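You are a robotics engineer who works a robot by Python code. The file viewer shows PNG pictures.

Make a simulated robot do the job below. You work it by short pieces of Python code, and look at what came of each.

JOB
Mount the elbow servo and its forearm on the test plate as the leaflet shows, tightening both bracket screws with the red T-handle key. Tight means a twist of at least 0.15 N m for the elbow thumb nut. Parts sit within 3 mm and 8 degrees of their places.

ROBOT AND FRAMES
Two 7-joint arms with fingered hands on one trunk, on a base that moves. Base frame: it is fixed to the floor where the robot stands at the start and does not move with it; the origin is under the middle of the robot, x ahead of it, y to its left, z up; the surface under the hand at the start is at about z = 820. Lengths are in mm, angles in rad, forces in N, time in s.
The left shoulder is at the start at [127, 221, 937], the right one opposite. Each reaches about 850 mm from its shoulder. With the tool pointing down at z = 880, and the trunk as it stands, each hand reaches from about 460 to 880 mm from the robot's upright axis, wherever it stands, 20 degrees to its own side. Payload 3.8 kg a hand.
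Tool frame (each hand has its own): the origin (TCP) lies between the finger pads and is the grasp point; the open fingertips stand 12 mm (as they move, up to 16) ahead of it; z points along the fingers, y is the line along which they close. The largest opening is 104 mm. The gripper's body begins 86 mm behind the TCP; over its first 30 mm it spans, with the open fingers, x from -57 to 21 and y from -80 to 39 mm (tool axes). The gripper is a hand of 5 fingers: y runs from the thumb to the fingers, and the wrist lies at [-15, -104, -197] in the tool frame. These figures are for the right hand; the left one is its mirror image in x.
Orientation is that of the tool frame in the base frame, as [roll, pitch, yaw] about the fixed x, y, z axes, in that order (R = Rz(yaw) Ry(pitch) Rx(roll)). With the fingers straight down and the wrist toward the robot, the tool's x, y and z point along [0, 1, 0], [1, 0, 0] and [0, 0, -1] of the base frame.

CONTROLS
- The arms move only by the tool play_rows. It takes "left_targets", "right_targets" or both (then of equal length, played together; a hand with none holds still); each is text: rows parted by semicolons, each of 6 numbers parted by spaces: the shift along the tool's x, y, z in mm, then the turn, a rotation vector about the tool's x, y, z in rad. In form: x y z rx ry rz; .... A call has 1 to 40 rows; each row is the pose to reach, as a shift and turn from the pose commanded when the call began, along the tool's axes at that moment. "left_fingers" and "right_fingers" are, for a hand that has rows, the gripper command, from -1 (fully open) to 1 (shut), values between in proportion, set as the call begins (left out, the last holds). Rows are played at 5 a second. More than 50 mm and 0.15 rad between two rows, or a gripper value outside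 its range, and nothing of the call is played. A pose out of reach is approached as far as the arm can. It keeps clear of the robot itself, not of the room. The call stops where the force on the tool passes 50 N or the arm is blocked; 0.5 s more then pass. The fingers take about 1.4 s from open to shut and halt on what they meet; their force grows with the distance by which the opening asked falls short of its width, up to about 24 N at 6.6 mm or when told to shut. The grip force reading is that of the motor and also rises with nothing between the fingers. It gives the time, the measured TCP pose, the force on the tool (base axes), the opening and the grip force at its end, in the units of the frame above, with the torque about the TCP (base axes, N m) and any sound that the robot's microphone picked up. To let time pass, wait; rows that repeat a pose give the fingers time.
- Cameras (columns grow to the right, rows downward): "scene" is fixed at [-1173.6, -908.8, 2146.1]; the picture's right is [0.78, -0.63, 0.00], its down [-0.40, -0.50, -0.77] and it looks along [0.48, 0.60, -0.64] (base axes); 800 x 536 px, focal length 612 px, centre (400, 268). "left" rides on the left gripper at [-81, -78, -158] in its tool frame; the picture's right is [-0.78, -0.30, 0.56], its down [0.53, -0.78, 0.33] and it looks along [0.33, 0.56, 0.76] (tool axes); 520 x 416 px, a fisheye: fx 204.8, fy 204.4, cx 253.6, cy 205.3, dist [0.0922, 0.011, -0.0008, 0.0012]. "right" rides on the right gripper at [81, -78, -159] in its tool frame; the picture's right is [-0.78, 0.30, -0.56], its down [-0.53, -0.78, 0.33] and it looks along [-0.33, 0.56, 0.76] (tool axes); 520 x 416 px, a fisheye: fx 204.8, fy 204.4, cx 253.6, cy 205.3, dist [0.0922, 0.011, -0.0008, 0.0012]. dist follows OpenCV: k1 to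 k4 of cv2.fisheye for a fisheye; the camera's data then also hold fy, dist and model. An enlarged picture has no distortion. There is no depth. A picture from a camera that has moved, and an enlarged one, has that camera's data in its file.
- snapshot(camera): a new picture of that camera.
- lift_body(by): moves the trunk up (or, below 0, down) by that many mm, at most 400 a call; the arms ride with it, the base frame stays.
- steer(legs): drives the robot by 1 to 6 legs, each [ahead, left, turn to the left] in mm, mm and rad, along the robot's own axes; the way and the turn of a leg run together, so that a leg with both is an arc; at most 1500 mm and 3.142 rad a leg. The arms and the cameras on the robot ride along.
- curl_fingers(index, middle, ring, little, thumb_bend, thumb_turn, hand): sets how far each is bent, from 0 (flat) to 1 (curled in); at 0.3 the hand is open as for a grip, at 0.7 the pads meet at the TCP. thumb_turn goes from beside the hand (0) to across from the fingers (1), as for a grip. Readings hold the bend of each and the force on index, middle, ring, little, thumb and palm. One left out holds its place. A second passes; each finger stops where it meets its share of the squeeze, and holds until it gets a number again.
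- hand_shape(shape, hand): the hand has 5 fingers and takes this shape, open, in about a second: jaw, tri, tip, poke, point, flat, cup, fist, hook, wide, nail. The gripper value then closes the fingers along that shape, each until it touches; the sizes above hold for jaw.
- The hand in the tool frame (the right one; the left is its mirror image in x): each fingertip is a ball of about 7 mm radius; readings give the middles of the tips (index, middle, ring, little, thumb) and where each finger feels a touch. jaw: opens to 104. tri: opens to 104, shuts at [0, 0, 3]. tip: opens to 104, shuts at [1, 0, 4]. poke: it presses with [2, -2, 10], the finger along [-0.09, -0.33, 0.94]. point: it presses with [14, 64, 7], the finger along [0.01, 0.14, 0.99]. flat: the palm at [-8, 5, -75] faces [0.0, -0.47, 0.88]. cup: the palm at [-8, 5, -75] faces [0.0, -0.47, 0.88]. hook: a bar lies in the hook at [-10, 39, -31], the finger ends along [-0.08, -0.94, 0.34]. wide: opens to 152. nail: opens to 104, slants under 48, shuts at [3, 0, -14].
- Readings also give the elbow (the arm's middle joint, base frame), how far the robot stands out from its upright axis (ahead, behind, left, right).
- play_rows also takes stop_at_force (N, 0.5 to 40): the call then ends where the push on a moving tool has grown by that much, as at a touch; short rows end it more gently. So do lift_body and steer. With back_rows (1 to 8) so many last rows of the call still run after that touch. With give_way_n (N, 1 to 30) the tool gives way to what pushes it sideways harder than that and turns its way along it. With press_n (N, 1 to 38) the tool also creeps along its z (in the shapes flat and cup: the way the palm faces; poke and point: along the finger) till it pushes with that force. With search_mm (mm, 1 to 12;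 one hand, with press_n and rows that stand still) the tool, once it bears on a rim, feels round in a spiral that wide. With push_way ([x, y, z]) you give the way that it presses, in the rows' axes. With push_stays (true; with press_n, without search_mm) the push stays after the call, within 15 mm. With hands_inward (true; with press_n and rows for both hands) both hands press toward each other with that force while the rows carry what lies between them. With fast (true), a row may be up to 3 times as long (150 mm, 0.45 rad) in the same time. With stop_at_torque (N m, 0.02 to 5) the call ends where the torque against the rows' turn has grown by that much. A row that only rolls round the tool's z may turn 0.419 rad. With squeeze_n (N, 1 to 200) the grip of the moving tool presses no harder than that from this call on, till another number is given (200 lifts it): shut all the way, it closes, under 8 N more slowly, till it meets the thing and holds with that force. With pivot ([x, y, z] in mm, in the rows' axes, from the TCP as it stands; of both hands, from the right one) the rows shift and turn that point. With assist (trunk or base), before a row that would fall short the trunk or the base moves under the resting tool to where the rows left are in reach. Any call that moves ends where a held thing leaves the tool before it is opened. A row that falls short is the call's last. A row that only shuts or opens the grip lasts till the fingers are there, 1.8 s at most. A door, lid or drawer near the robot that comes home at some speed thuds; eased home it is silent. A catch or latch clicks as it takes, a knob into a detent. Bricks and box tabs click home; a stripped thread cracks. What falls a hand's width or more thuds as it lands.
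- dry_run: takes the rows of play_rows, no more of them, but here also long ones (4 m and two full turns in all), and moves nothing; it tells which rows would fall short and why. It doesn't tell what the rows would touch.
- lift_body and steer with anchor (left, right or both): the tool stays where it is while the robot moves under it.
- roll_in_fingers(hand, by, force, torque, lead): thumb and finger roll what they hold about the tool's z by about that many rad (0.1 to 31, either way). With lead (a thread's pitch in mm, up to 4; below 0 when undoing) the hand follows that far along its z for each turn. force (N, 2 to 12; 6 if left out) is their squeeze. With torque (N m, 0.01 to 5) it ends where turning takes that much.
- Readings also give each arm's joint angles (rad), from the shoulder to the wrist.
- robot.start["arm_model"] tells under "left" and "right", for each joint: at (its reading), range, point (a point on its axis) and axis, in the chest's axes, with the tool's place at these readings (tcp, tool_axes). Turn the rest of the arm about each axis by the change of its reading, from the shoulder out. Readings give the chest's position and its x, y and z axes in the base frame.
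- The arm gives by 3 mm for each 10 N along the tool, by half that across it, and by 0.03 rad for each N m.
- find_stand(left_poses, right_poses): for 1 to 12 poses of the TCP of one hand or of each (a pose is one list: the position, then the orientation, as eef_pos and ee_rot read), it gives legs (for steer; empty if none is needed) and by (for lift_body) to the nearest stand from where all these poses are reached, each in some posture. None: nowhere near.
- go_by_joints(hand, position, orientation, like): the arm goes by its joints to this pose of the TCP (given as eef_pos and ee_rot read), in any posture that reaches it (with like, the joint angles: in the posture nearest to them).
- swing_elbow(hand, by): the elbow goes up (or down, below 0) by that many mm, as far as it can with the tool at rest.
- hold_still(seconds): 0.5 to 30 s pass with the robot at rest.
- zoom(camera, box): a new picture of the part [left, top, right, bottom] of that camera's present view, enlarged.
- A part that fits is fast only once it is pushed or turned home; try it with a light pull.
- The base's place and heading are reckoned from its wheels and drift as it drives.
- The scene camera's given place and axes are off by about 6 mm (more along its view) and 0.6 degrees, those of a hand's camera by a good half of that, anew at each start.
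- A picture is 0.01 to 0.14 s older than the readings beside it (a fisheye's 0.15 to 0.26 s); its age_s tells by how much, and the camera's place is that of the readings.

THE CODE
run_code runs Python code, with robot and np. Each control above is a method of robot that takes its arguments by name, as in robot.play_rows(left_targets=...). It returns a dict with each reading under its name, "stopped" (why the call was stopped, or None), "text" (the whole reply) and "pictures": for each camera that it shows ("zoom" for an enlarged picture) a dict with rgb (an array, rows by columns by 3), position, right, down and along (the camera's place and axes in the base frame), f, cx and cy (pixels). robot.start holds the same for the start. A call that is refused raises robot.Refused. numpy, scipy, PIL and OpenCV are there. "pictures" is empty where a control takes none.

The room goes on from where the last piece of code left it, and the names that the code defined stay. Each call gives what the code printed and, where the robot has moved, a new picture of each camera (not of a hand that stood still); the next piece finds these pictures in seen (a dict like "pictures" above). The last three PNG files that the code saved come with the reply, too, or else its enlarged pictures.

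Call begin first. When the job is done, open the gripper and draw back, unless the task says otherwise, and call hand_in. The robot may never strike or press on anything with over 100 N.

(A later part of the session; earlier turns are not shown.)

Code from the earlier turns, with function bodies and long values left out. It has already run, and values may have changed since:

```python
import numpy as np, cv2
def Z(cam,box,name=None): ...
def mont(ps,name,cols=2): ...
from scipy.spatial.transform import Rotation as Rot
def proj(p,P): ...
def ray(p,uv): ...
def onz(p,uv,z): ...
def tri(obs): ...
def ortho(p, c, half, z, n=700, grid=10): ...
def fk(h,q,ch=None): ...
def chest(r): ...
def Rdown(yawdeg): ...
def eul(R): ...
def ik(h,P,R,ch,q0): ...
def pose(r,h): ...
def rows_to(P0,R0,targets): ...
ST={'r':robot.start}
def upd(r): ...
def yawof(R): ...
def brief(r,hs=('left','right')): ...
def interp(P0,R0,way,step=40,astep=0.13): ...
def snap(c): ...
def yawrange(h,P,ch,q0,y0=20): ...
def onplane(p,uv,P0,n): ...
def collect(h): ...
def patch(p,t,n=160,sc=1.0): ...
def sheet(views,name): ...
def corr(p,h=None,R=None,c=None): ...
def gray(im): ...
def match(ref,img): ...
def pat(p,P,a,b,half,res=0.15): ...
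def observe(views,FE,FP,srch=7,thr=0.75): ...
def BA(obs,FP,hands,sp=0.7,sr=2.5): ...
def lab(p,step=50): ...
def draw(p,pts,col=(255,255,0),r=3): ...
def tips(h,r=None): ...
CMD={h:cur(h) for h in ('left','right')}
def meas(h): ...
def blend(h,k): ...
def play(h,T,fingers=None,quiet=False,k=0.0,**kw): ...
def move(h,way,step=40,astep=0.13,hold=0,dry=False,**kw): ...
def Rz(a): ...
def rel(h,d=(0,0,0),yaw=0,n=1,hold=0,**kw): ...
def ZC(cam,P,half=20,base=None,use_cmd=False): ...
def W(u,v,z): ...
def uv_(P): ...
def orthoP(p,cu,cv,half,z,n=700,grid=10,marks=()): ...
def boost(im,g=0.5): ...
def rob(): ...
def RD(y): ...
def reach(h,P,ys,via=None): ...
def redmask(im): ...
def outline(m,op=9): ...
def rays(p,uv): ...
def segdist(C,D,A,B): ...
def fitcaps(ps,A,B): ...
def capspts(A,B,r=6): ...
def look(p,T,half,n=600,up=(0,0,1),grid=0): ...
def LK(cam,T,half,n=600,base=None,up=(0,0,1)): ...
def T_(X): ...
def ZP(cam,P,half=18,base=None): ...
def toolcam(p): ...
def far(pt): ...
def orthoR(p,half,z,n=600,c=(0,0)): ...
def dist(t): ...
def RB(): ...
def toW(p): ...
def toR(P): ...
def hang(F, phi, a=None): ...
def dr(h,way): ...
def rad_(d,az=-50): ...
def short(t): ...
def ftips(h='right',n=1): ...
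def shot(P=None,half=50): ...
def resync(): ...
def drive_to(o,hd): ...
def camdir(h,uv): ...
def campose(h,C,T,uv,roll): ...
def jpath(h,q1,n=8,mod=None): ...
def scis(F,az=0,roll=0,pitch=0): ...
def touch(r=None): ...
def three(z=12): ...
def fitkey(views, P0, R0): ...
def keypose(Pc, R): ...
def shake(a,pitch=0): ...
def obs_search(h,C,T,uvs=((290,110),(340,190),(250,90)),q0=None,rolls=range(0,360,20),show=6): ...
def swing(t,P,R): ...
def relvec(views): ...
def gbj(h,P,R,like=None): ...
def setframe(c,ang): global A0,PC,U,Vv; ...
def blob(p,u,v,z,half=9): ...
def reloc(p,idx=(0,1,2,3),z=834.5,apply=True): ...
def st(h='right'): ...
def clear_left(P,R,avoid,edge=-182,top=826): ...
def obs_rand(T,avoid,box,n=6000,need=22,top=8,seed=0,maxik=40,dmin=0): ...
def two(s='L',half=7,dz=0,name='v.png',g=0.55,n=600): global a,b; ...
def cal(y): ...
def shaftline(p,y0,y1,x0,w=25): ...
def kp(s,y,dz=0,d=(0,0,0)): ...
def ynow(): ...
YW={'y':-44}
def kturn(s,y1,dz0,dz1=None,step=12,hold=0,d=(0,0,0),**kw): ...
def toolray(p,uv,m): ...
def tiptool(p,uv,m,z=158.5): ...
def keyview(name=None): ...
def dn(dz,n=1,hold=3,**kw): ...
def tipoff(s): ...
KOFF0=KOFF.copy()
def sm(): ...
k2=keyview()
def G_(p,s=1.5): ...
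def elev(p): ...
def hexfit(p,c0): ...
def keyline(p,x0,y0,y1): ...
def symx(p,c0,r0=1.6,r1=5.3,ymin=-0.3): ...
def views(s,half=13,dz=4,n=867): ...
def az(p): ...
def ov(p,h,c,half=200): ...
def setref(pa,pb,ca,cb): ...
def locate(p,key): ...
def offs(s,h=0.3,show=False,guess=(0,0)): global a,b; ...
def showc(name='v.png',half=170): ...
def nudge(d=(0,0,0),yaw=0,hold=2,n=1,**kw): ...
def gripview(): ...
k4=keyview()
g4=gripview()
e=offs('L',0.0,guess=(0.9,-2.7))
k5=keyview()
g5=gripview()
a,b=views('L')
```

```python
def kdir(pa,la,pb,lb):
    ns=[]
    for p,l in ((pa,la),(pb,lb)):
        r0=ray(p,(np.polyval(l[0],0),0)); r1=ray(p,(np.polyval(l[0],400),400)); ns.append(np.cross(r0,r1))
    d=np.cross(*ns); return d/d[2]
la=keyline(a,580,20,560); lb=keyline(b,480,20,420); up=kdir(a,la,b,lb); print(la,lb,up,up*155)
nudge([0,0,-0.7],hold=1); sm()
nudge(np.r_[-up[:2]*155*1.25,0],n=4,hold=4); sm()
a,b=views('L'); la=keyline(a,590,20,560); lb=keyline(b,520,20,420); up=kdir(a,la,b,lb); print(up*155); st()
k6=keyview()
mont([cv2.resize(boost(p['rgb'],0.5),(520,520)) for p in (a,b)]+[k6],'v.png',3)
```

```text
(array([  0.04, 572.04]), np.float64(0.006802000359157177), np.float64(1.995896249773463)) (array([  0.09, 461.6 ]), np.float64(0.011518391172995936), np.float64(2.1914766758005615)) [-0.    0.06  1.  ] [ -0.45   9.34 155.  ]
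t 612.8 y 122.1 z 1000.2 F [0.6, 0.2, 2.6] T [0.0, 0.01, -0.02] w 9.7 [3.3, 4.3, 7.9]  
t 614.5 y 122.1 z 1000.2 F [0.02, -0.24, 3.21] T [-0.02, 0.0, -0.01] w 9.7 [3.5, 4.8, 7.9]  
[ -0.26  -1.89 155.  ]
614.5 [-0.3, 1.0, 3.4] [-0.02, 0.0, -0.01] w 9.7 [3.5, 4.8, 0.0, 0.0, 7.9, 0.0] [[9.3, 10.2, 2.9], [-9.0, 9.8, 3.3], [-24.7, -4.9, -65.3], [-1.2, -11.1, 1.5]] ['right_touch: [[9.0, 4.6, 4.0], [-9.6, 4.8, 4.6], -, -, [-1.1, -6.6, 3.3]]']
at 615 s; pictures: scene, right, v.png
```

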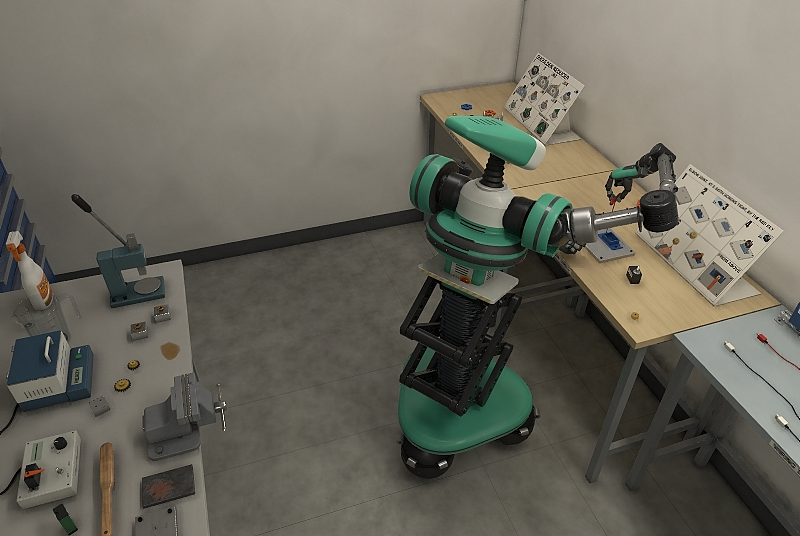

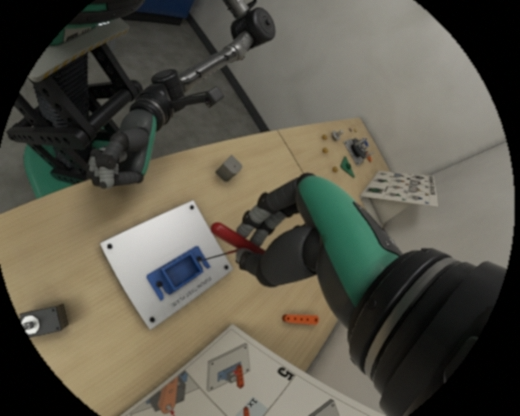

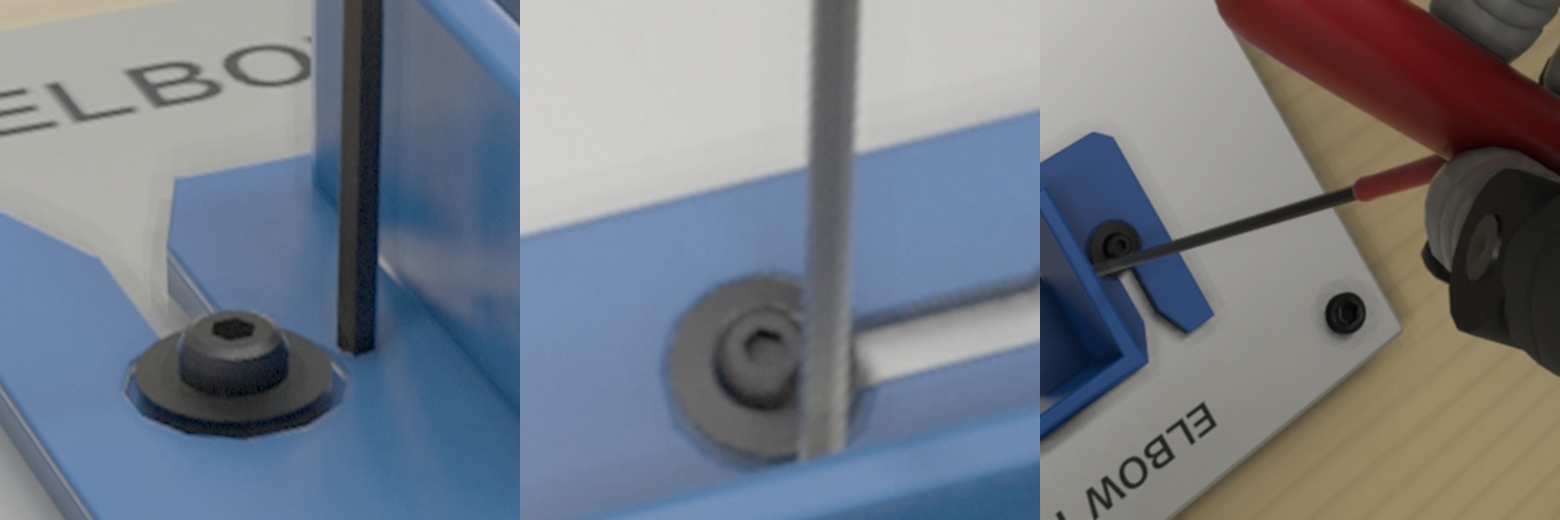

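```python
from scipy.ndimage import uniform_filter1d
def keyx(p,y0,y1):
    g=np.log(G_(p,2)[y0:y1]+8).mean(0); w=int(2.0/p['mm']); u=uniform_filter1d(g,w); s=u-0.5*(np.roll(u,w+6)+np.roll(u,-w-6)); s[:w+40]=9; s[-w-40:]=9
    return np.argmin(s)
def offs(s,h=0.3,show=False,quiet=False):
    global a,b
    a,b=views(s); ca=locate(a,'a'); cb=locate(b,'b')
    la=keyline(a,keyx(a,100,350),20,ca[1]-(2.0+h)/a['mm']); lb=keyline(b,keyx(b,100,300),20,cb[1]-4.8/b['mm'])
    ea=(np.polyval(la[0],ca[1]-h*0.88/a['mm'])-ca[0])*a['mm']; eb=(np.polyval(lb[0],cb[1]-h*0.32/b['mm'])-cb[0])*b['mm']
    e=np.linalg.solve(np.array([a['right'][:2],b['right'][:2]]),[ea,eb]); up=kdir(a,la,b,lb)*155
    if not quiet: print('   t',ST['r']['time_s'],'off l %.2f r %.2f  xy %s  w %.2f %.2f lean %s Fz %s'%(ea,eb,e.round(2),la[2],lb[2],up[:2].round(1),ST['r'].get('right_mean force',[0,0,0])[2]))
    ST['c']=(ca,cb); ST['up']=up
    if show: showc(show)
    return np.r_[e,0]
def servo(s,h,tol=0.06,n=5,gain=0.9):
    last=None
    for i in range(n+1):
        e=offs(s,h); m=np.linalg.norm(e)
        if m<tol or i==n or m>12: break
        if last is not None and m>0.6 and np.linalg.norm(e-last)<0.3*m: print('   tip does not follow'); break
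        last=e; nudge(-gain*e if m<1 else -e,hold=4)
    return e
nudge([0,0,6.3],n=2,hold=3); sm()
e=servo('L',1.8,tol=0.15,n=3); showc(); sm()
```

```text
t 615.7 y 122.1 z 1006.5 F [-0.07, 0.17, -0.15] T [0.01, 0.0, -0.01] w 9.7 [3.1, 3.8, 7.0]  
   t 615.7 off l 8.77 r 4.84  xy [ -1.7  -10.46]  w 1.89 2.28 lean [0.1 1.7] Fz -0.15
   t 616.8 off l 0.19 r -1.71  xy [-1.37  1.03]  w 2.15 2.11 lean [0.7 0.5] Fz -0.36
   t 617.9 off l -1.19 r 0.61  xy [1.18 0.51]  w 2.13 2.08 lean [0.4 0.6] Fz -0.17
   t 619.0 off l 0.46 r -0.24  xy [-0.46 -0.19]  w 2.13 2.11 lean [0.7 0.5] Fz -0.02
t 619.0 y 122.1 z 1006.5 F [-0.02, -0.1, -0.02] T [0.0, 0.02, -0.04] w 9.0 [3.2, 3.6, 7.2]
at 619 s; pictures: scene, right, v.png
```

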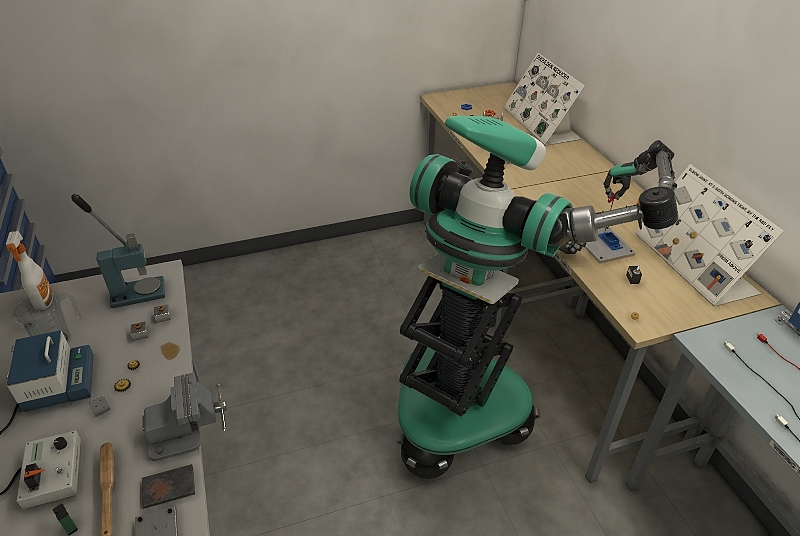

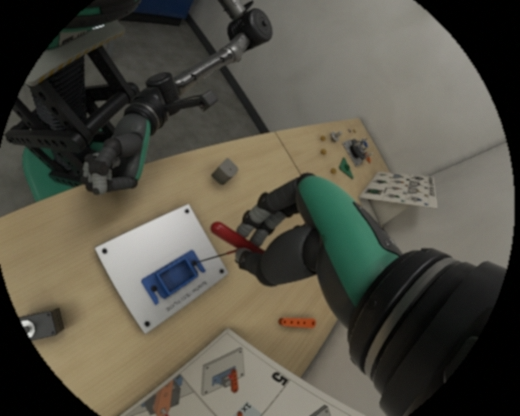

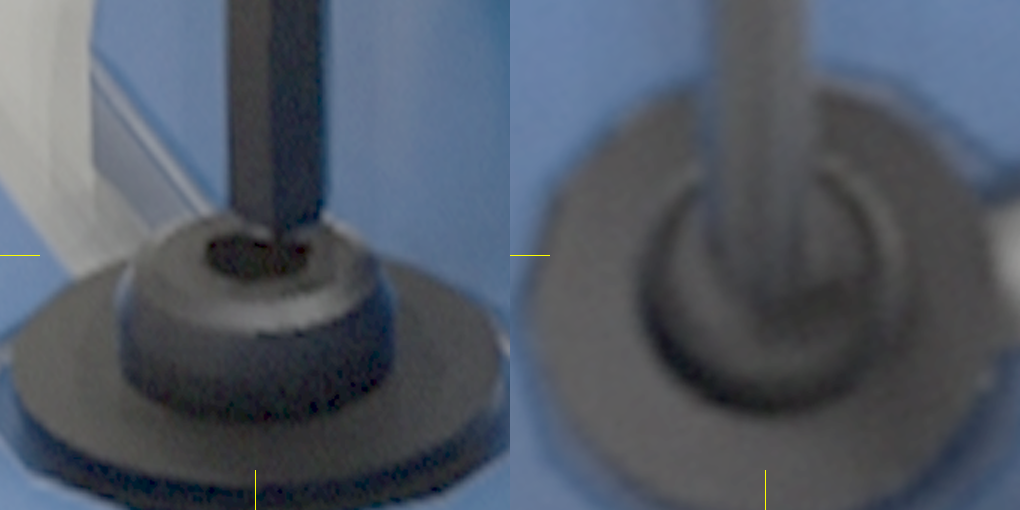

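```python
r=upd(robot.hold_still(seconds=0.6)); e=offs('L',1.3)
nudge([0,0,-0.7],hold=4)
e=servo('L',0.6,tol=0.07,n=6,gain=0.6); showc(); sm()
```

```text
t 619.6 off l 0.31 r 0.04  xy [-0.17 -0.27]  w 2.13 2.11 lean [0.7 0.5] Fz -0.1
   t 620.7 off l 0.05 r 0.19  xy [ 0.11 -0.17]  w 2.11 2.12 lean [0.8 0.5] Fz -0.06
   t 621.8 off l -0.27 r -0.39  xy [-0.11  0.48]  w 2.12 2.10 lean [ 0.2 -0.4] Fz -0.4
   t 623.1 off l -0.34 r -0.82  xy [-0.38  0.82]  w 2.12 2.10 lean [ 0.6 -0.9] Fz 0.08
   t 624.2 off l 2.77 r -0.36  xy [-1.97 -1.95]  w 2.11 2.17 lean [2.6 1.1] Fz 0.58
   t 625.3 off l 1.19 r 1.09  xy [ 0.06 -1.69]  w 2.11 2.14 lean [2.2 3.4] Fz -0.24
   t 626.4 off l 1.21 r 1.06  xy [ 0.03 -1.69]  w 2.11 2.11 lean [2.7 4.6] Fz 0.73
   tip does not follow
t 626.4 y 122.1 z 1005.8 F [0.03, -0.31, 0.73] T [0.02, 0.02, 0.01] w 8.9 [3.3, 4.1, 7.5]
at 626 s; pictures: scene, v.png
```

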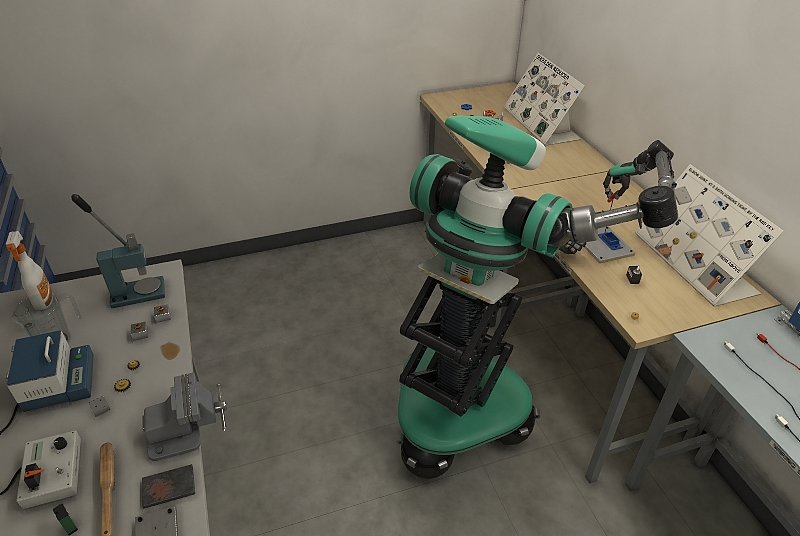

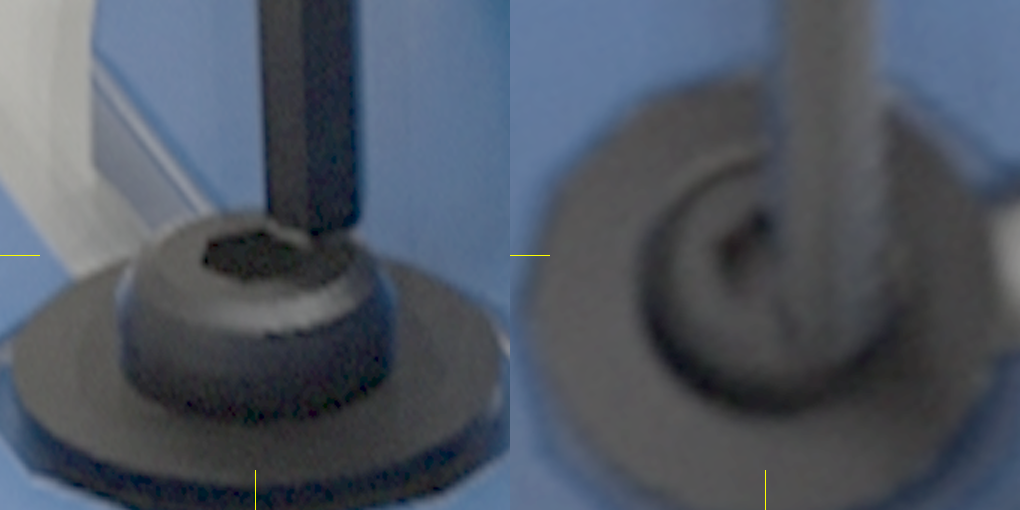

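```python
nudge([0,0,3],hold=3)
for i in range(12):
    r=upd(robot.hold_still(seconds=0.5)); e=offs('L',2.5,quiet=True)
    print(r['time_s'],e[:2].round(2),ST['up'][:2].round(1),r['right_grip_width'],r['right_gripper_force'],[r['right_finger forces'][k] for k in (0,1,4)],r['right_bend'],r['right_fingertips'][4])
showc()
```

```text
627.9 [-1.96 -0.13] [5. 3.] 8.2 8.6 [3.4, 3.6, 7.0] [0.68, 0.68, 1.0, 1.0, 0.67, 1.0] [0.1, -11.9, 3.4]
628.4 [-1.95 -0.15] [4.9 3.1] 8.2 8.9 [3.5, 3.6, 7.1] [0.68, 0.68, 1.0, 1.0, 0.67, 1.0] [0.1, -11.9, 3.4]
628.9 [-1.92 -0.16] [4.9 3.2] 8.2 8.6 [3.4, 3.7, 7.0] [0.68, 0.68, 1.0, 1.0, 0.67, 1.0] [0.1, -11.9, 3.4]
629.4 [-1.95 -0.16] [4.9 3.1] 8.2 8.7 [3.4, 3.7, 7.1] [0.68, 0.68, 1.0, 1.0, 0.67, 1.0] [0.1, -11.9, 3.4]
629.9 [-0.93 -1.15] [4.  4.1] 8.1 8.7 [2.9, 4.1, 6.9] [0.67, 0.67, 1.0, 1.0, 0.67, 1.0] [0.2, -11.2, 1.6]
630.4 [ 0.82 -6.22] [2.  9.4] 8.4 8.5 [2.9, 4.0, 7.0] [0.67, 0.67, 1.0, 1.0, 0.67, 1.0] [0.2, -11.2, 1.6]
630.9 [ 0.79 -6.2 ] [2.1 9.3] 8.4 9.2 [2.9, 4.1, 7.0] [0.67, 0.67, 1.0, 1.0, 0.67, 1.0] [0.2, -11.2, 1.6]
631.4 [ 0.8  -6.21] [2.  9.3] 8.4 9.5 [2.9, 4.1, 6.9] [0.67, 0.67, 1.0, 1.0, 0.67, 1.0] [0.2, -11.2, 1.6]
632.0 [ 0.82 -6.21] [2.1 9.4] 8.4 8.5 [2.9, 4.0, 6.9] [0.67, 0.67, 1.0, 1.0, 0.67, 1.0] [0.2, -11.2, 1.6]
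632.5 [ 0.82 -6.23] [2.  9.5] 8.4 9.4 [2.8, 4.2, 6.9] [0.67, 0.67, 1.0, 1.0, 0.67, 1.0] [0.2, -11.2, 1.6]
633.0 [ 4.97 -1.22] [-2.1  4. ] 8.6 9.0 [2.6, 4.5, 7.3] [0.67, 0.68, 1.0, 1.0, 0.67, 1.0] [0.0, -12.2, 3.5]
633.5 [ 4.98 -1.21] [-2.1  3.9] 8.6 8.7 [2.6, 4.5, 7.4] [0.67, 0.68, 1.0, 1.0, 0.67, 1.0] [0.0, -12.2, 3.5]
at 633 s; pictures: scene, v.png
```

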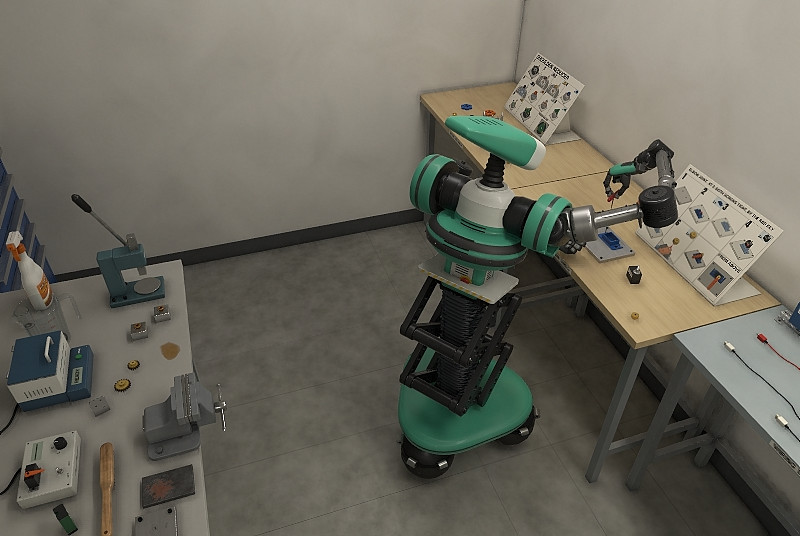

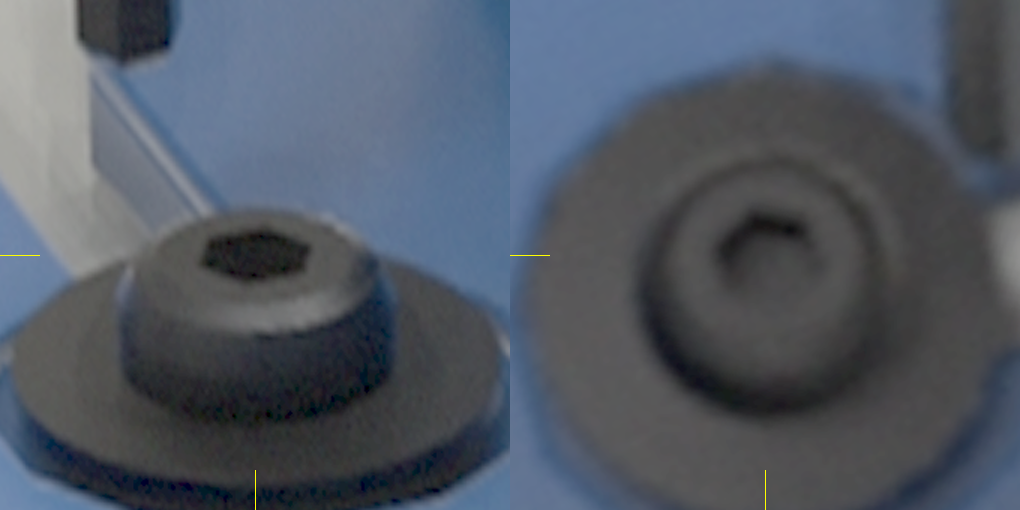

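```python
def watch(s,n=12,dt=0.7,h=2.5):
    for i in range(n):
        r=upd(robot.hold_still(seconds=dt)); e=offs(s,h,quiet=True)
        print(r['time_s'],e[:2].round(2),ST['up'][:2].round(1),r['right_grip_width'],r['right_gripper_force'],[r['right_finger forces'][k] for k in (0,1,4)],r['right_bend'][:2],r['right_bend'][4],r['right_fingertips'][4])
nudge([-4.5,1.2,0],hold=1,squeeze_n=8.2)
watch('L',12)
showc()
```

```text
635.0 [-2.82 -2.1 ] [0.8 5.9] 8.3 8.4 [2.5, 4.0, 6.5] [0.67, 0.68] 0.67 [-1.1, -12.3, 3.8]
635.7 [-2.76 -2.12] [0.5 6. ] 8.3 8.4 [2.5, 4.0, 6.5] [0.67, 0.68] 0.67 [-1.1, -12.3, 3.8]
636.4 [-2.79 -2.12] [0.8 6. ] 8.3 8.7 [2.5, 4.0, 6.5] [0.67, 0.68] 0.67 [-1.1, -12.3, 3.8]
637.1 [-2.8  -2.11] [0.9 6. ] 8.3 8.5 [2.5, 4.0, 6.4] [0.67, 0.68] 0.67 [-1.1, -12.3, 3.8]
637.8 [-2.79 -2.13] [0.8 6.1] 8.3 7.7 [2.5, 4.0, 6.5] [0.67, 0.68] 0.67 [-1.1, -12.3, 3.8]
638.5 [-2.75 -2.15] [0.6 6.1] 8.3 8.3 [2.4, 3.8, 6.2] [0.67, 0.68] 0.66 [-1.1, -12.3, 3.8]
639.2 [-2.87 -2.38] [1.2 6.9] 8.3 8.7 [2.4, 3.7, 6.1] [0.67, 0.68] 0.66 [-1.1, -12.3, 3.8]
639.9 [-2.86 -2.38] [1.2 6.9] 8.3 8.3 [2.4, 3.7, 6.2] [0.67, 0.68] 0.66 [-1.1, -12.3, 3.8]
640.6 [-2.89 -2.34] [1.4 6.7] 8.3 8.3 [2.4, 3.7, 6.2] [0.67, 0.68] 0.66 [-1.1, -12.3, 3.8]
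641.3 [-2.88 -2.37] [1.3 6.9] 8.3 8.4 [2.4, 3.8, 6.1] [0.67, 0.68] 0.66 [-1.1, -12.3, 3.8]
642.0 [-2.87 -2.37] [1.3 6.8] 8.3 7.8 [2.4, 3.7, 6.2] [0.67, 0.68] 0.66 [-1.1, -12.3, 3.8]
642.7 [-2.87 -2.38] [1.3 6.9] 8.3 8.2 [2.4, 3.7, 6.1] [0.67, 0.68] 0.66 [-1.1, -12.3, 3.8]
at 643 s; pictures: scene, right, v.png
```

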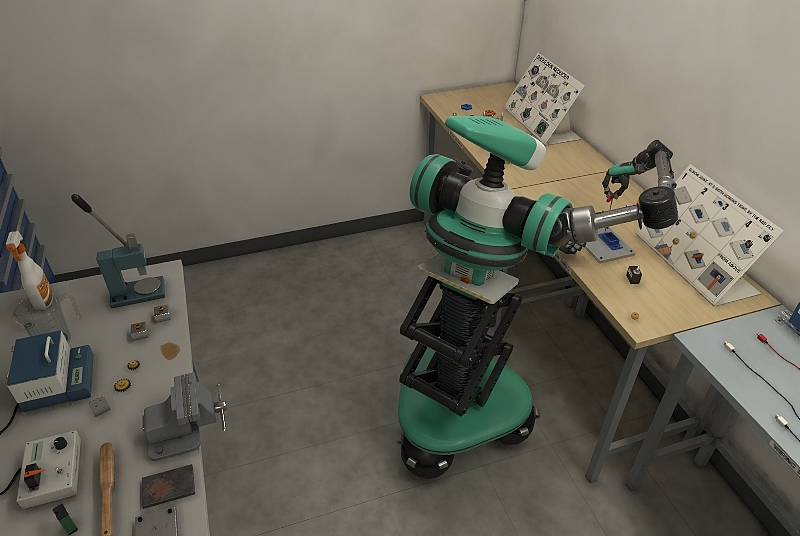

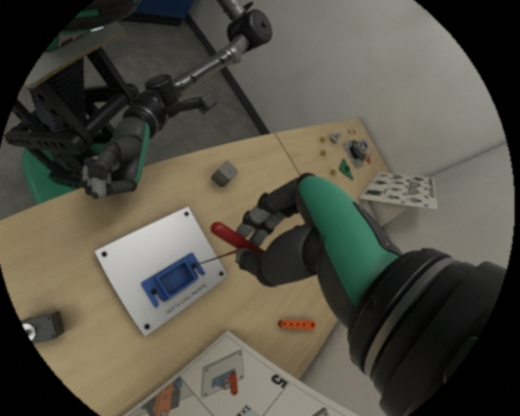

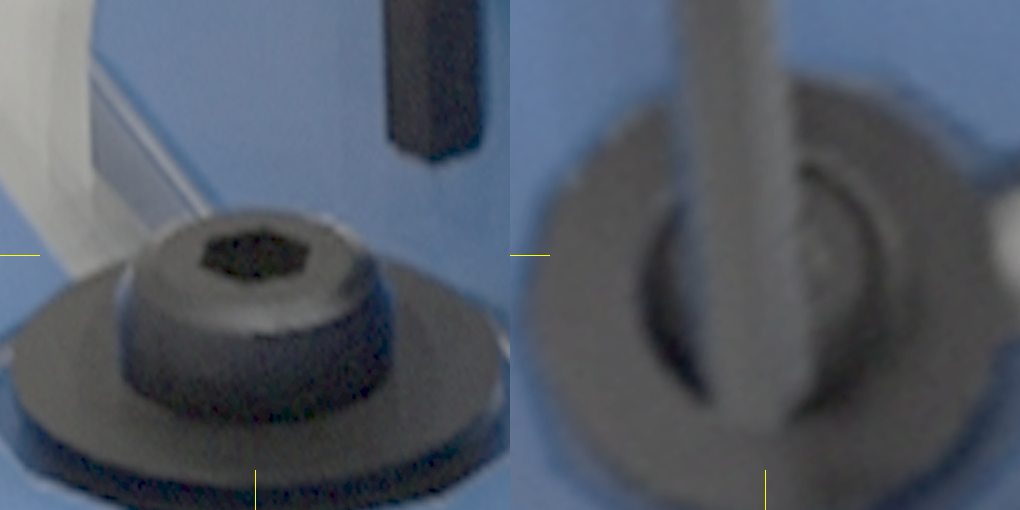

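```python
KOFF=KOFF0.copy()
def tipw():
    P0,R0=CMD['right']; return P0+R0@(KOFF+[0,0,3.5])-ST['up']
def nudge(d=(0,0,0),yaw=0,hold=2,n=1,lean=None,**kw):
    P0,R0=CMD['right']; T=[]; X=tipw(); rv=np.zeros(3)
    if lean is not None:
        u0=ST['up']/np.linalg.norm(ST['up']); u1=np.r_[lean[0],lean[1],155.]; u1/=np.linalg.norm(u1); c=np.cross(u0,u1); rv=c/max(np.linalg.norm(c),1e-9)*np.arcsin(np.linalg.norm(c))
    for i in range(1,n+1):
        Q=Rz(yaw*i/n)@Rot.from_rotvec(rv*i/n).as_matrix(); T.append((X+np.array(d,float)*i/n+Q@(P0-X),Q@R0))
    YW['y']+=yaw; ST['up']=Q@ST['up']
    return play('right',T+[T[-1]]*hold,quiet=True,**kw)
def tiph(e):
    ca=ST['c'][0]; g=G_(a,1.5); x=int(round(ca[0]+(e@a['right'])/a['mm'])); col=np.log(g[:,x-8:x+9].mean(1)+8); y0=int(ca[1]-9/a['mm']); dcol=np.gradient(col)[y0:int(ca[1])+10]
    y=y0+np.argmax(dcol); hd=a['along'].copy(); hd[2]=0; hd/=np.linalg.norm(hd); el=elev(a)
    return ((ca[1]-y)*a['mm']+1.08*np.sin(el)-np.sin(el)*(e@hd))/np.cos(el)
e=offs('L',2.9); print(tiph(e))
nudge(-e,lean=(0,0),n=2,hold=5)
e=offs('L',2.9); h=tiph(e); print(h)
nudge(-e+[0,0,-(h-1.2)],hold=5)
e=servo('L',1.2,tol=0.08,n=5,gain=0.7); print(tiph(e)); showc(); sm()
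```

```text
t 642.7 off l 3.68 r -0.58  xy [-2.85 -2.37]  w 2.11 2.15 lean [1.3 6.9] Fz -0.3
2.9957622155677672
   t 644.1 off l -0.36 r 1.60  xy [ 1.39 -0.82]  w 2.12 2.06 lean [-1.8  0.9] Fz -0.25
2.919596944883777
   t 645.4 off l 0.52 r -0.10  xy [-0.4  -0.34]  w 2.13 2.09 lean [-2.2  1.1] Fz -0.17
   t 646.5 off l 0.52 r -0.12  xy [-0.41 -0.33]  w 2.13 2.09 lean [-2.2  1.1] Fz -0.05
   t 647.6 off l -1.23 r 0.48  xy [1.12 0.63]  w 2.12 2.04 lean [-2.   0.9] Fz -0.21
   t 648.7 off l 0.02 r 0.76  xy [ 0.54 -0.54]  w 2.12 2.08 lean [-2.1  0.9] Fz -0.22
   t 649.8 off l -0.15 r 0.14  xy [0.2  0.02]  w 2.13 2.08 lean [-2.1  0.7] Fz 0.05
   t 650.9 off l -0.13 r 0.15  xy [ 0.19 -0.  ]  w 2.13 2.08 lean [-2.   0.8] Fz -0.39
1.8479645569676022
t 650.9 y 122.1 z 1007.2 F [0.28, -0.02, -0.39] T [0.02, 0.01, -0.04] w 8.7 [2.6, 3.5, 6.0]
at 651 s; pictures: scene, right, v.png
```

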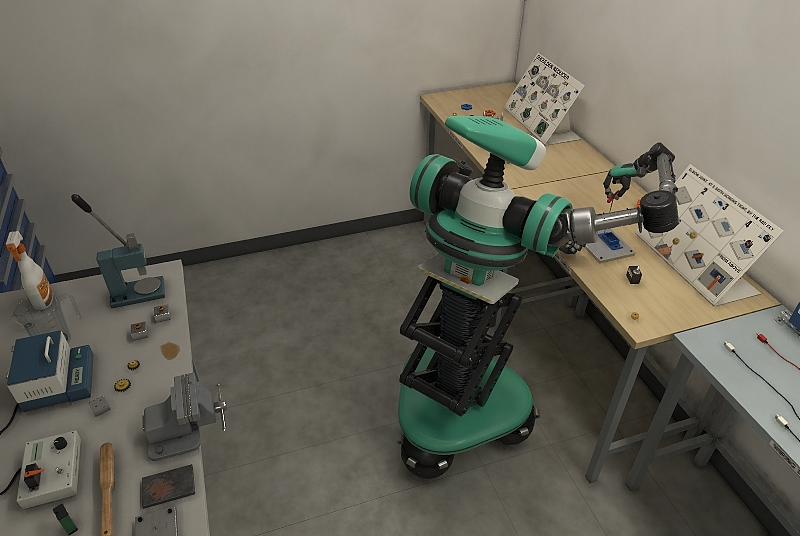

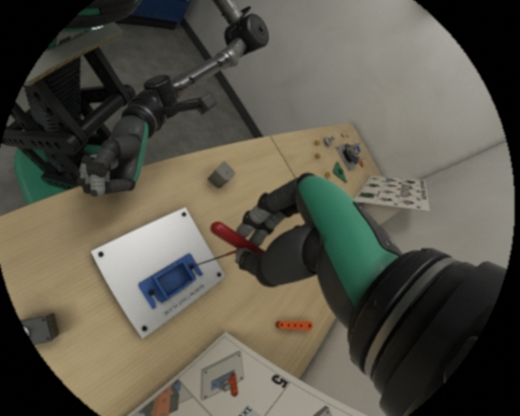

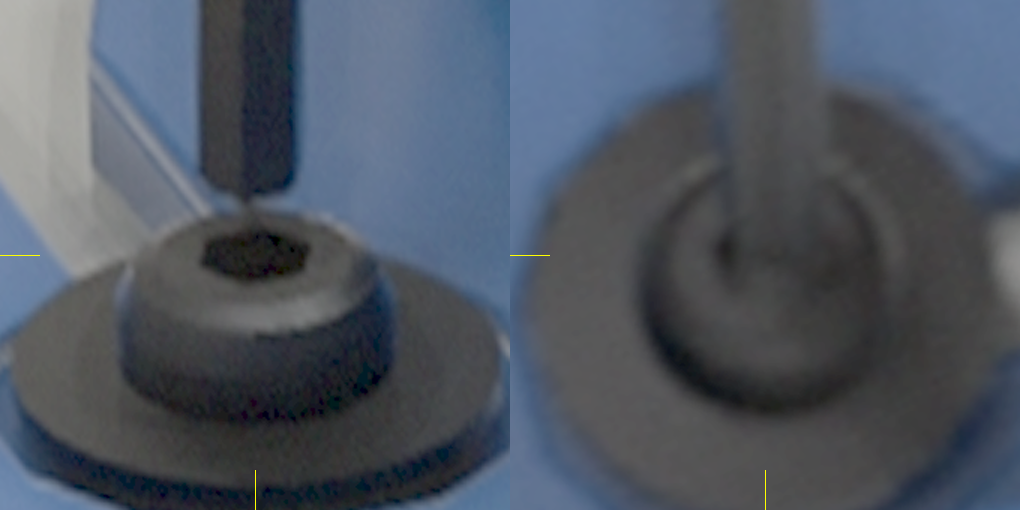

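```python
ims=[]
def crop(p,c,g,half=110,k=1.6):
    x,y=int(round(c[0])),int(round(c[1])); return cv2.resize(boost(p['rgb'],g)[y-half:y+half,x-half:x+half],None,fx=k,fy=k,interpolation=cv2.INTER_CUBIC)
for i,dz in enumerate([0.9,0.7,0.6,0.6,0.6,0.6,0.6]):
    nudge([0,0,-dz],hold=4); e=offs('L',0.2); print(CMD['right'][0][2].round(2)); ims.append((crop(a,ST['c'][0],0.42),crop(b,ST['c'][1],0.5)))
    if ST['r']['right_mean force'][2]>6 or np.linalg.norm(e)>1.0: break
ims=ims[-5:]
mont([i[0] for i in ims]+[i[1] for i in ims],'v.png',len(ims)); sm()
```

```text
t 652.0 off l 0.07 r -0.16  xy [-0.16  0.06]  w 2.13 2.07 lean [-1.9  0.8] Fz -0.45
1006.27
   t 653.1 off l -0.07 r -0.11  xy [-0.03  0.13]  w 2.13 2.07 lean [-2.1  0.8] Fz -0.02
1005.57
   t 654.2 off l 0.12 r -0.39  xy [-0.36  0.18]  w 2.13 2.07 lean [-3.   0.8] Fz 1.67
1004.97
   t 655.3 off l 0.12 r -0.39  xy [-0.35  0.18]  w 2.12 2.07 lean [-3.1  0.9] Fz 1.61
1004.37
   t 656.4 off l 0.11 r -0.39  xy [-0.36  0.18]  w 2.13 2.07 lean [-3.   0.9] Fz 3.03
1003.77
   t 657.5 off l 0.10 r -0.36  xy [-0.33  0.16]  w 2.13 2.09 lean [-2.3  0.4] Fz 4.75
1003.17
   t 658.6 off l 0.10 r -0.36  xy [-0.32  0.17]  w 2.13 2.09 lean [-2.5  0.8] Fz 5.26
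1002.57
t 658.6 y 122.1 z 1002.6 F [-0.18, 0.32, 5.26] T [-0.01, -0.02, -0.03] w 9.1 [3.1, 4.4, 7.3]
at 659 s; pictures: scene, v.png
```

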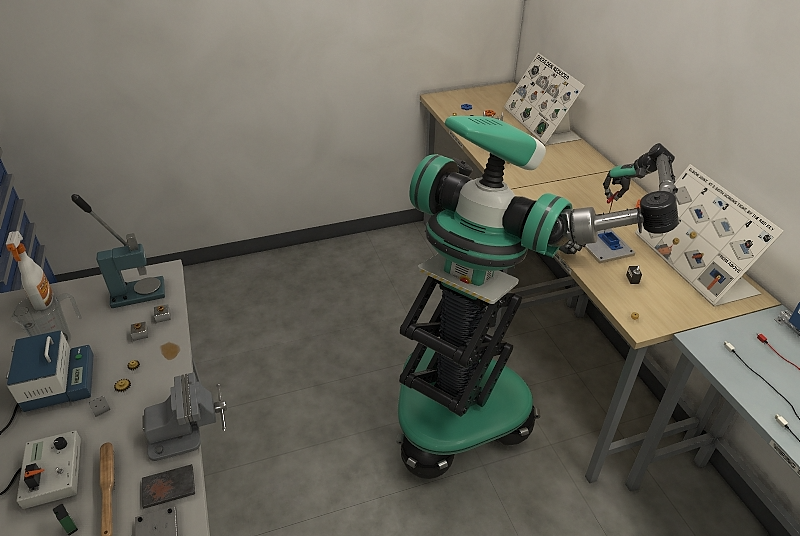

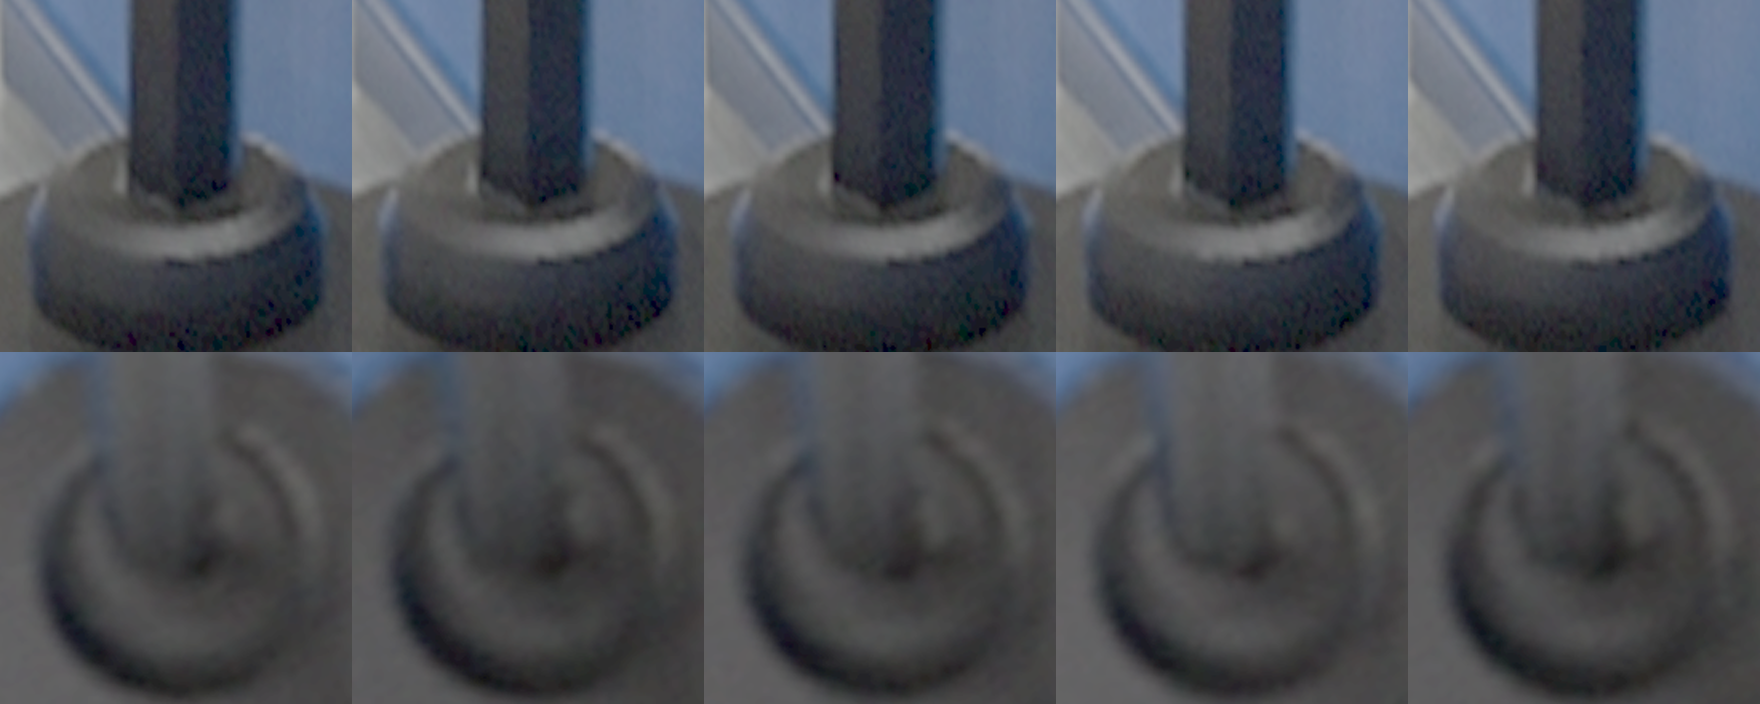

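```python
nudge([0,0,1.2],hold=3); e=offs('L',0.0)
for i in range(6):
    d=-e/np.linalg.norm(e)
    nudge(d*1.2,n=2,hold=3); e=offs('L',0.0)
    if np.linalg.norm(e)>1.0 or np.linalg.norm(e)<0.08: break
showc(); sm()
```

```text
t 659.5 off l 0.09 r -0.40  xy [-0.35  0.21]  w 2.12 2.06 lean [-2.5  0.9] Fz 3.43
   t 660.6 off l 0.09 r -0.38  xy [-0.34  0.19]  w 2.12 2.09 lean [-1.6  0.2] Fz 3.4
   t 661.7 off l 0.10 r -0.41  xy [-0.36  0.2 ]  w 2.13 2.09 lean [-0.7 -0.4] Fz 3.42
   t 662.8 off l 0.10 r -0.39  xy [-0.34  0.19]  w 2.13 2.09 lean [ 0.1 -0.9] Fz 3.23
   t 663.9 off l 0.09 r -0.40  xy [-0.35  0.21]  w 2.13 2.10 lean [ 0.8 -1.6] Fz 3.63
   t 665.0 off l 0.09 r -0.35  xy [-0.31  0.17]  w 2.13 2.10 lean [ 2.  -2.5] Fz 3.97
   t 666.1 off l 0.09 r -0.41  xy [-0.35  0.21]  w 2.13 2.10 lean [ 3.8 -2.7] Fz 3.22
t 666.1 y 122.1 z 1003.8 F [-0.22, 0.04, 3.22] T [0.02, -0.01, 0.01] w 9.1 [3.3, 3.9, 6.9]
at 666 s; pictures: scene, right, v.png
```

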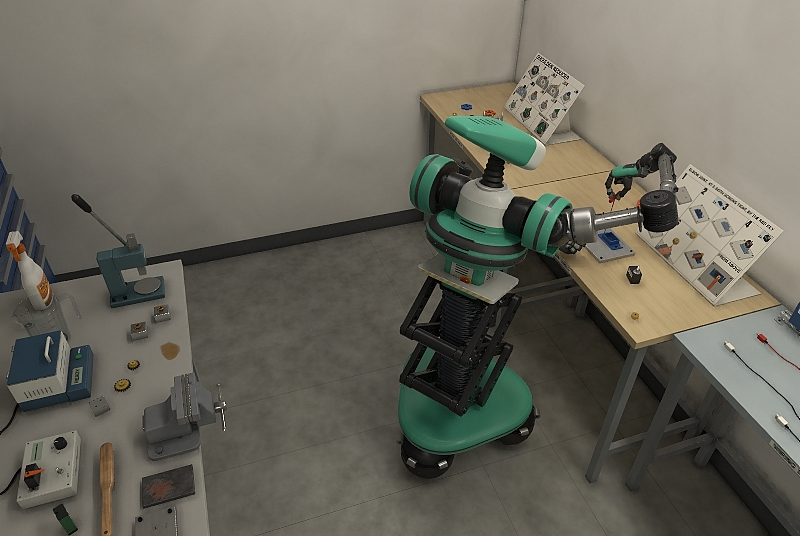

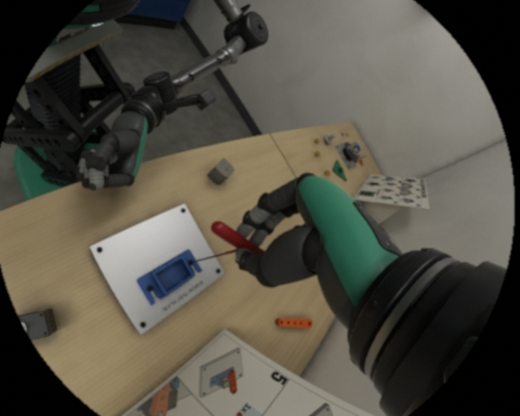

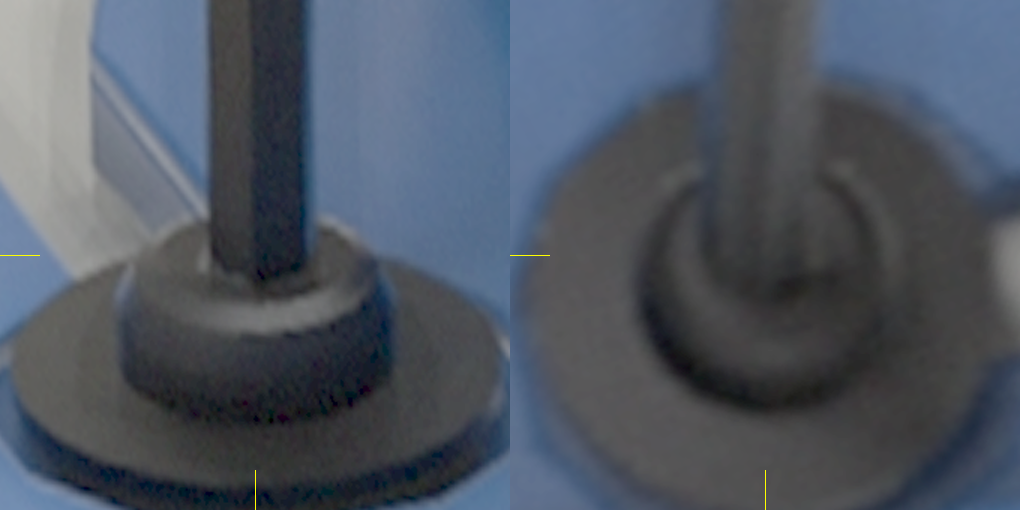

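```python
for i in range(8):
    nudge([0,0,0.3],hold=3); e2=offs('L',0.0)
    if np.linalg.norm(e2-e)>0.15: break
e=e2; showc(); sm()
```

```text
t 667.0 off l 0.09 r -0.39  xy [-0.35  0.2 ]  w 2.13 2.10 lean [ 3.7 -2.7] Fz 3.31
   t 667.9 off l 0.10 r -0.38  xy [-0.34  0.18]  w 2.13 2.10 lean [ 3.7 -2.6] Fz 3.45
   t 668.8 off l 0.09 r -0.40  xy [-0.34  0.2 ]  w 2.13 2.12 lean [ 2.8 -3.3] Fz 3.43
   t 669.7 off l 0.09 r -0.35  xy [-0.31  0.17]  w 2.13 2.10 lean [ 2.7 -3.1] Fz 1.87
   t 670.6 off l 0.10 r -0.42  xy [-0.37  0.21]  w 2.13 2.11 lean [ 3.1 -3.3] Fz 1.64
   t 671.5 off l 0.11 r -0.35  xy [-0.32  0.16]  w 2.12 2.10 lean [ 2.9 -3.1] Fz 1.38
   t 672.4 off l -0.45 r 5.87  xy [ 4.57 -3.7 ]  w 2.06 2.08 lean [-1.5  0.2] Fz -0.26
t 672.4 y 122.1 z 1005.9 F [0.01, -0.38, -0.26] T [-0.01, 0.02, 0.0] w 9.1 [2.6, 3.5, 6.2]
at 672 s; pictures: scene, v.png
```

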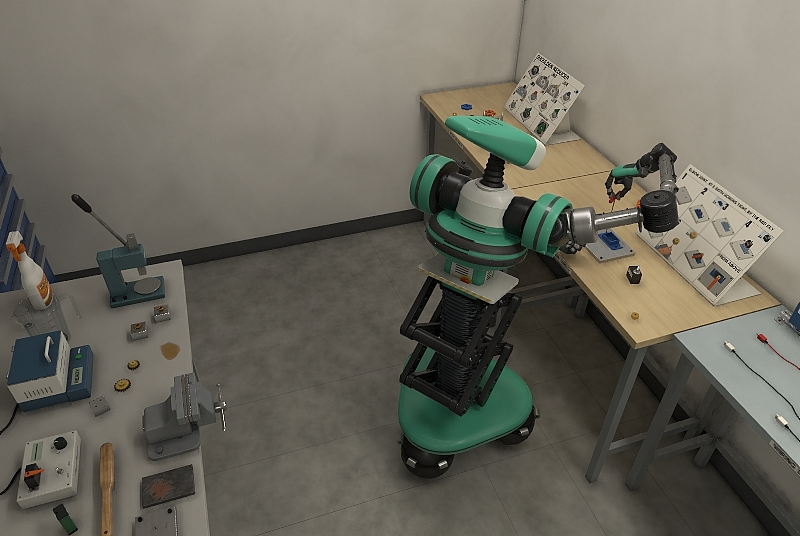

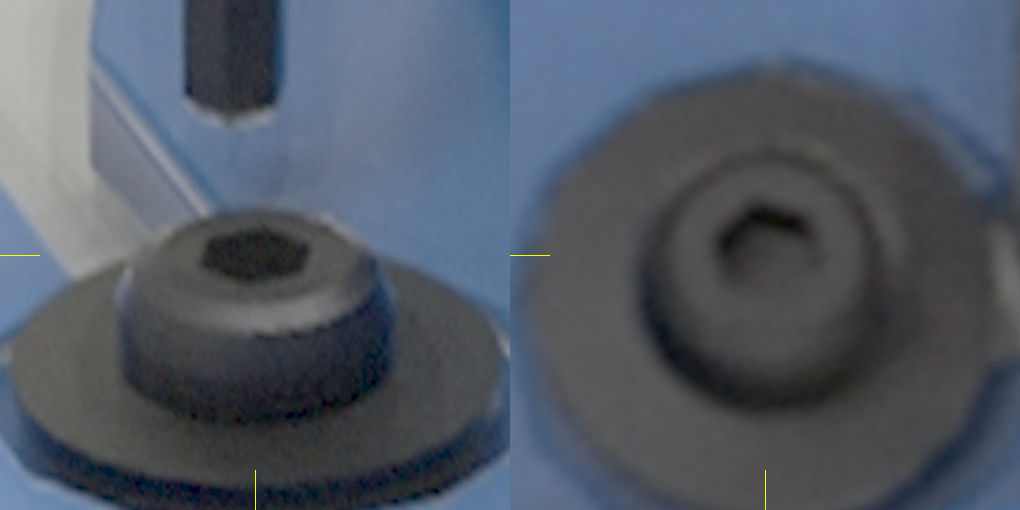

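```python
def phase():
    hl=hexfit(a,ST['c'][0]); return (az(a)+hl[1])%60
print('phase',phase())
nudge([0,0,1.5],hold=1); nudge(-e,n=2,hold=4); e=offs('L',1.8); print(tiph(e), 'phase',phase())
def Fz(): return ST['r']['right_mean force'][2]
def peck(s,tol=0.25,n=8,up=1.6,verbose=True):
    # starts about `up`-0.5 mm above the rim; ends in touch
    for i in range(n):
        for j in range(3):
            e=offs(s,0.8,quiet=True)
            if np.linalg.norm(e)<0.7: break
            if np.linalg.norm(e)>10: print('lost',e); return None
            nudge(-0.8*e,hold=4)
        z0=CMD['right'][0][2]
        nudge([0,0,-up],n=2,hold=4)
        for j in range(4):
            if Fz()>1.2: break
            nudge([0,0,-0.6],hold=3)
        e1=offs(s,0.0,quiet=True); print(i,'t',ST['r']['time_s'],'hover',e[:2].round(2),'land',e1[:2].round(2),'z',CMD['right'][0][2].round(2),'F',Fz(),'lean',ST['up'][:2].round(1))
        if np.linalg.norm(e1)<tol or i==n-1: return e1
        nudge([0,0,up+0.3*max(Fz()-1.2,0)+0.4],hold=0); nudge(-0.6*e1+[0,0,-0.4],hold=4)
e=peck('L',0.22,6,up=2.0); showc(); sm()
```

```text
phase 8.56936475289723
   t 674.5 off l -1.24 r 0.63  xy [1.23 0.54]  w 2.13 2.05 lean [-1.8  0.4] Fz -0.09
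1.8096374849507422 phase 9.276173959059491
0 t 679.8 hover [-0.33 -0.44] land [ 0.05 -0.43] z 1004.17 F 3.0 lean [-1.8  0.9]
1 t 682.7 hover [ 0.34 -0.16] land [0.2  0.34] z 1004.71 F 2.1 lean [-1.7  0.5]
2 t 685.6 hover [ 0.13 -0.61] land [ 0.56 -0.7 ] z 1004.98 F 1.5 lean [-2.1  0.8]
3 t 689.5 hover [0.14 0.01] land [-0.15  0.54] z 1004.47 F 2.01 lean [-2.6  0.6]
4 t 693.7 hover [0.47 0.11] land [0.69 0.11] z 1004.72 F 2.2 lean [-2.7  1.5]
5 t 699.5 hover [-0.53  0.09] land [-0.18 -0.08] z 1003.22 F 2.8 lean [-2.2  1. ]
t 699.5 y 122.1 z 1003.2 F [-0.06, -0.18, 2.8] T [-0.03, 0.0, -0.03] w 9.1 [3.0, 3.9, 6.9]
at 700 s; pictures: scene, right, v.png
```

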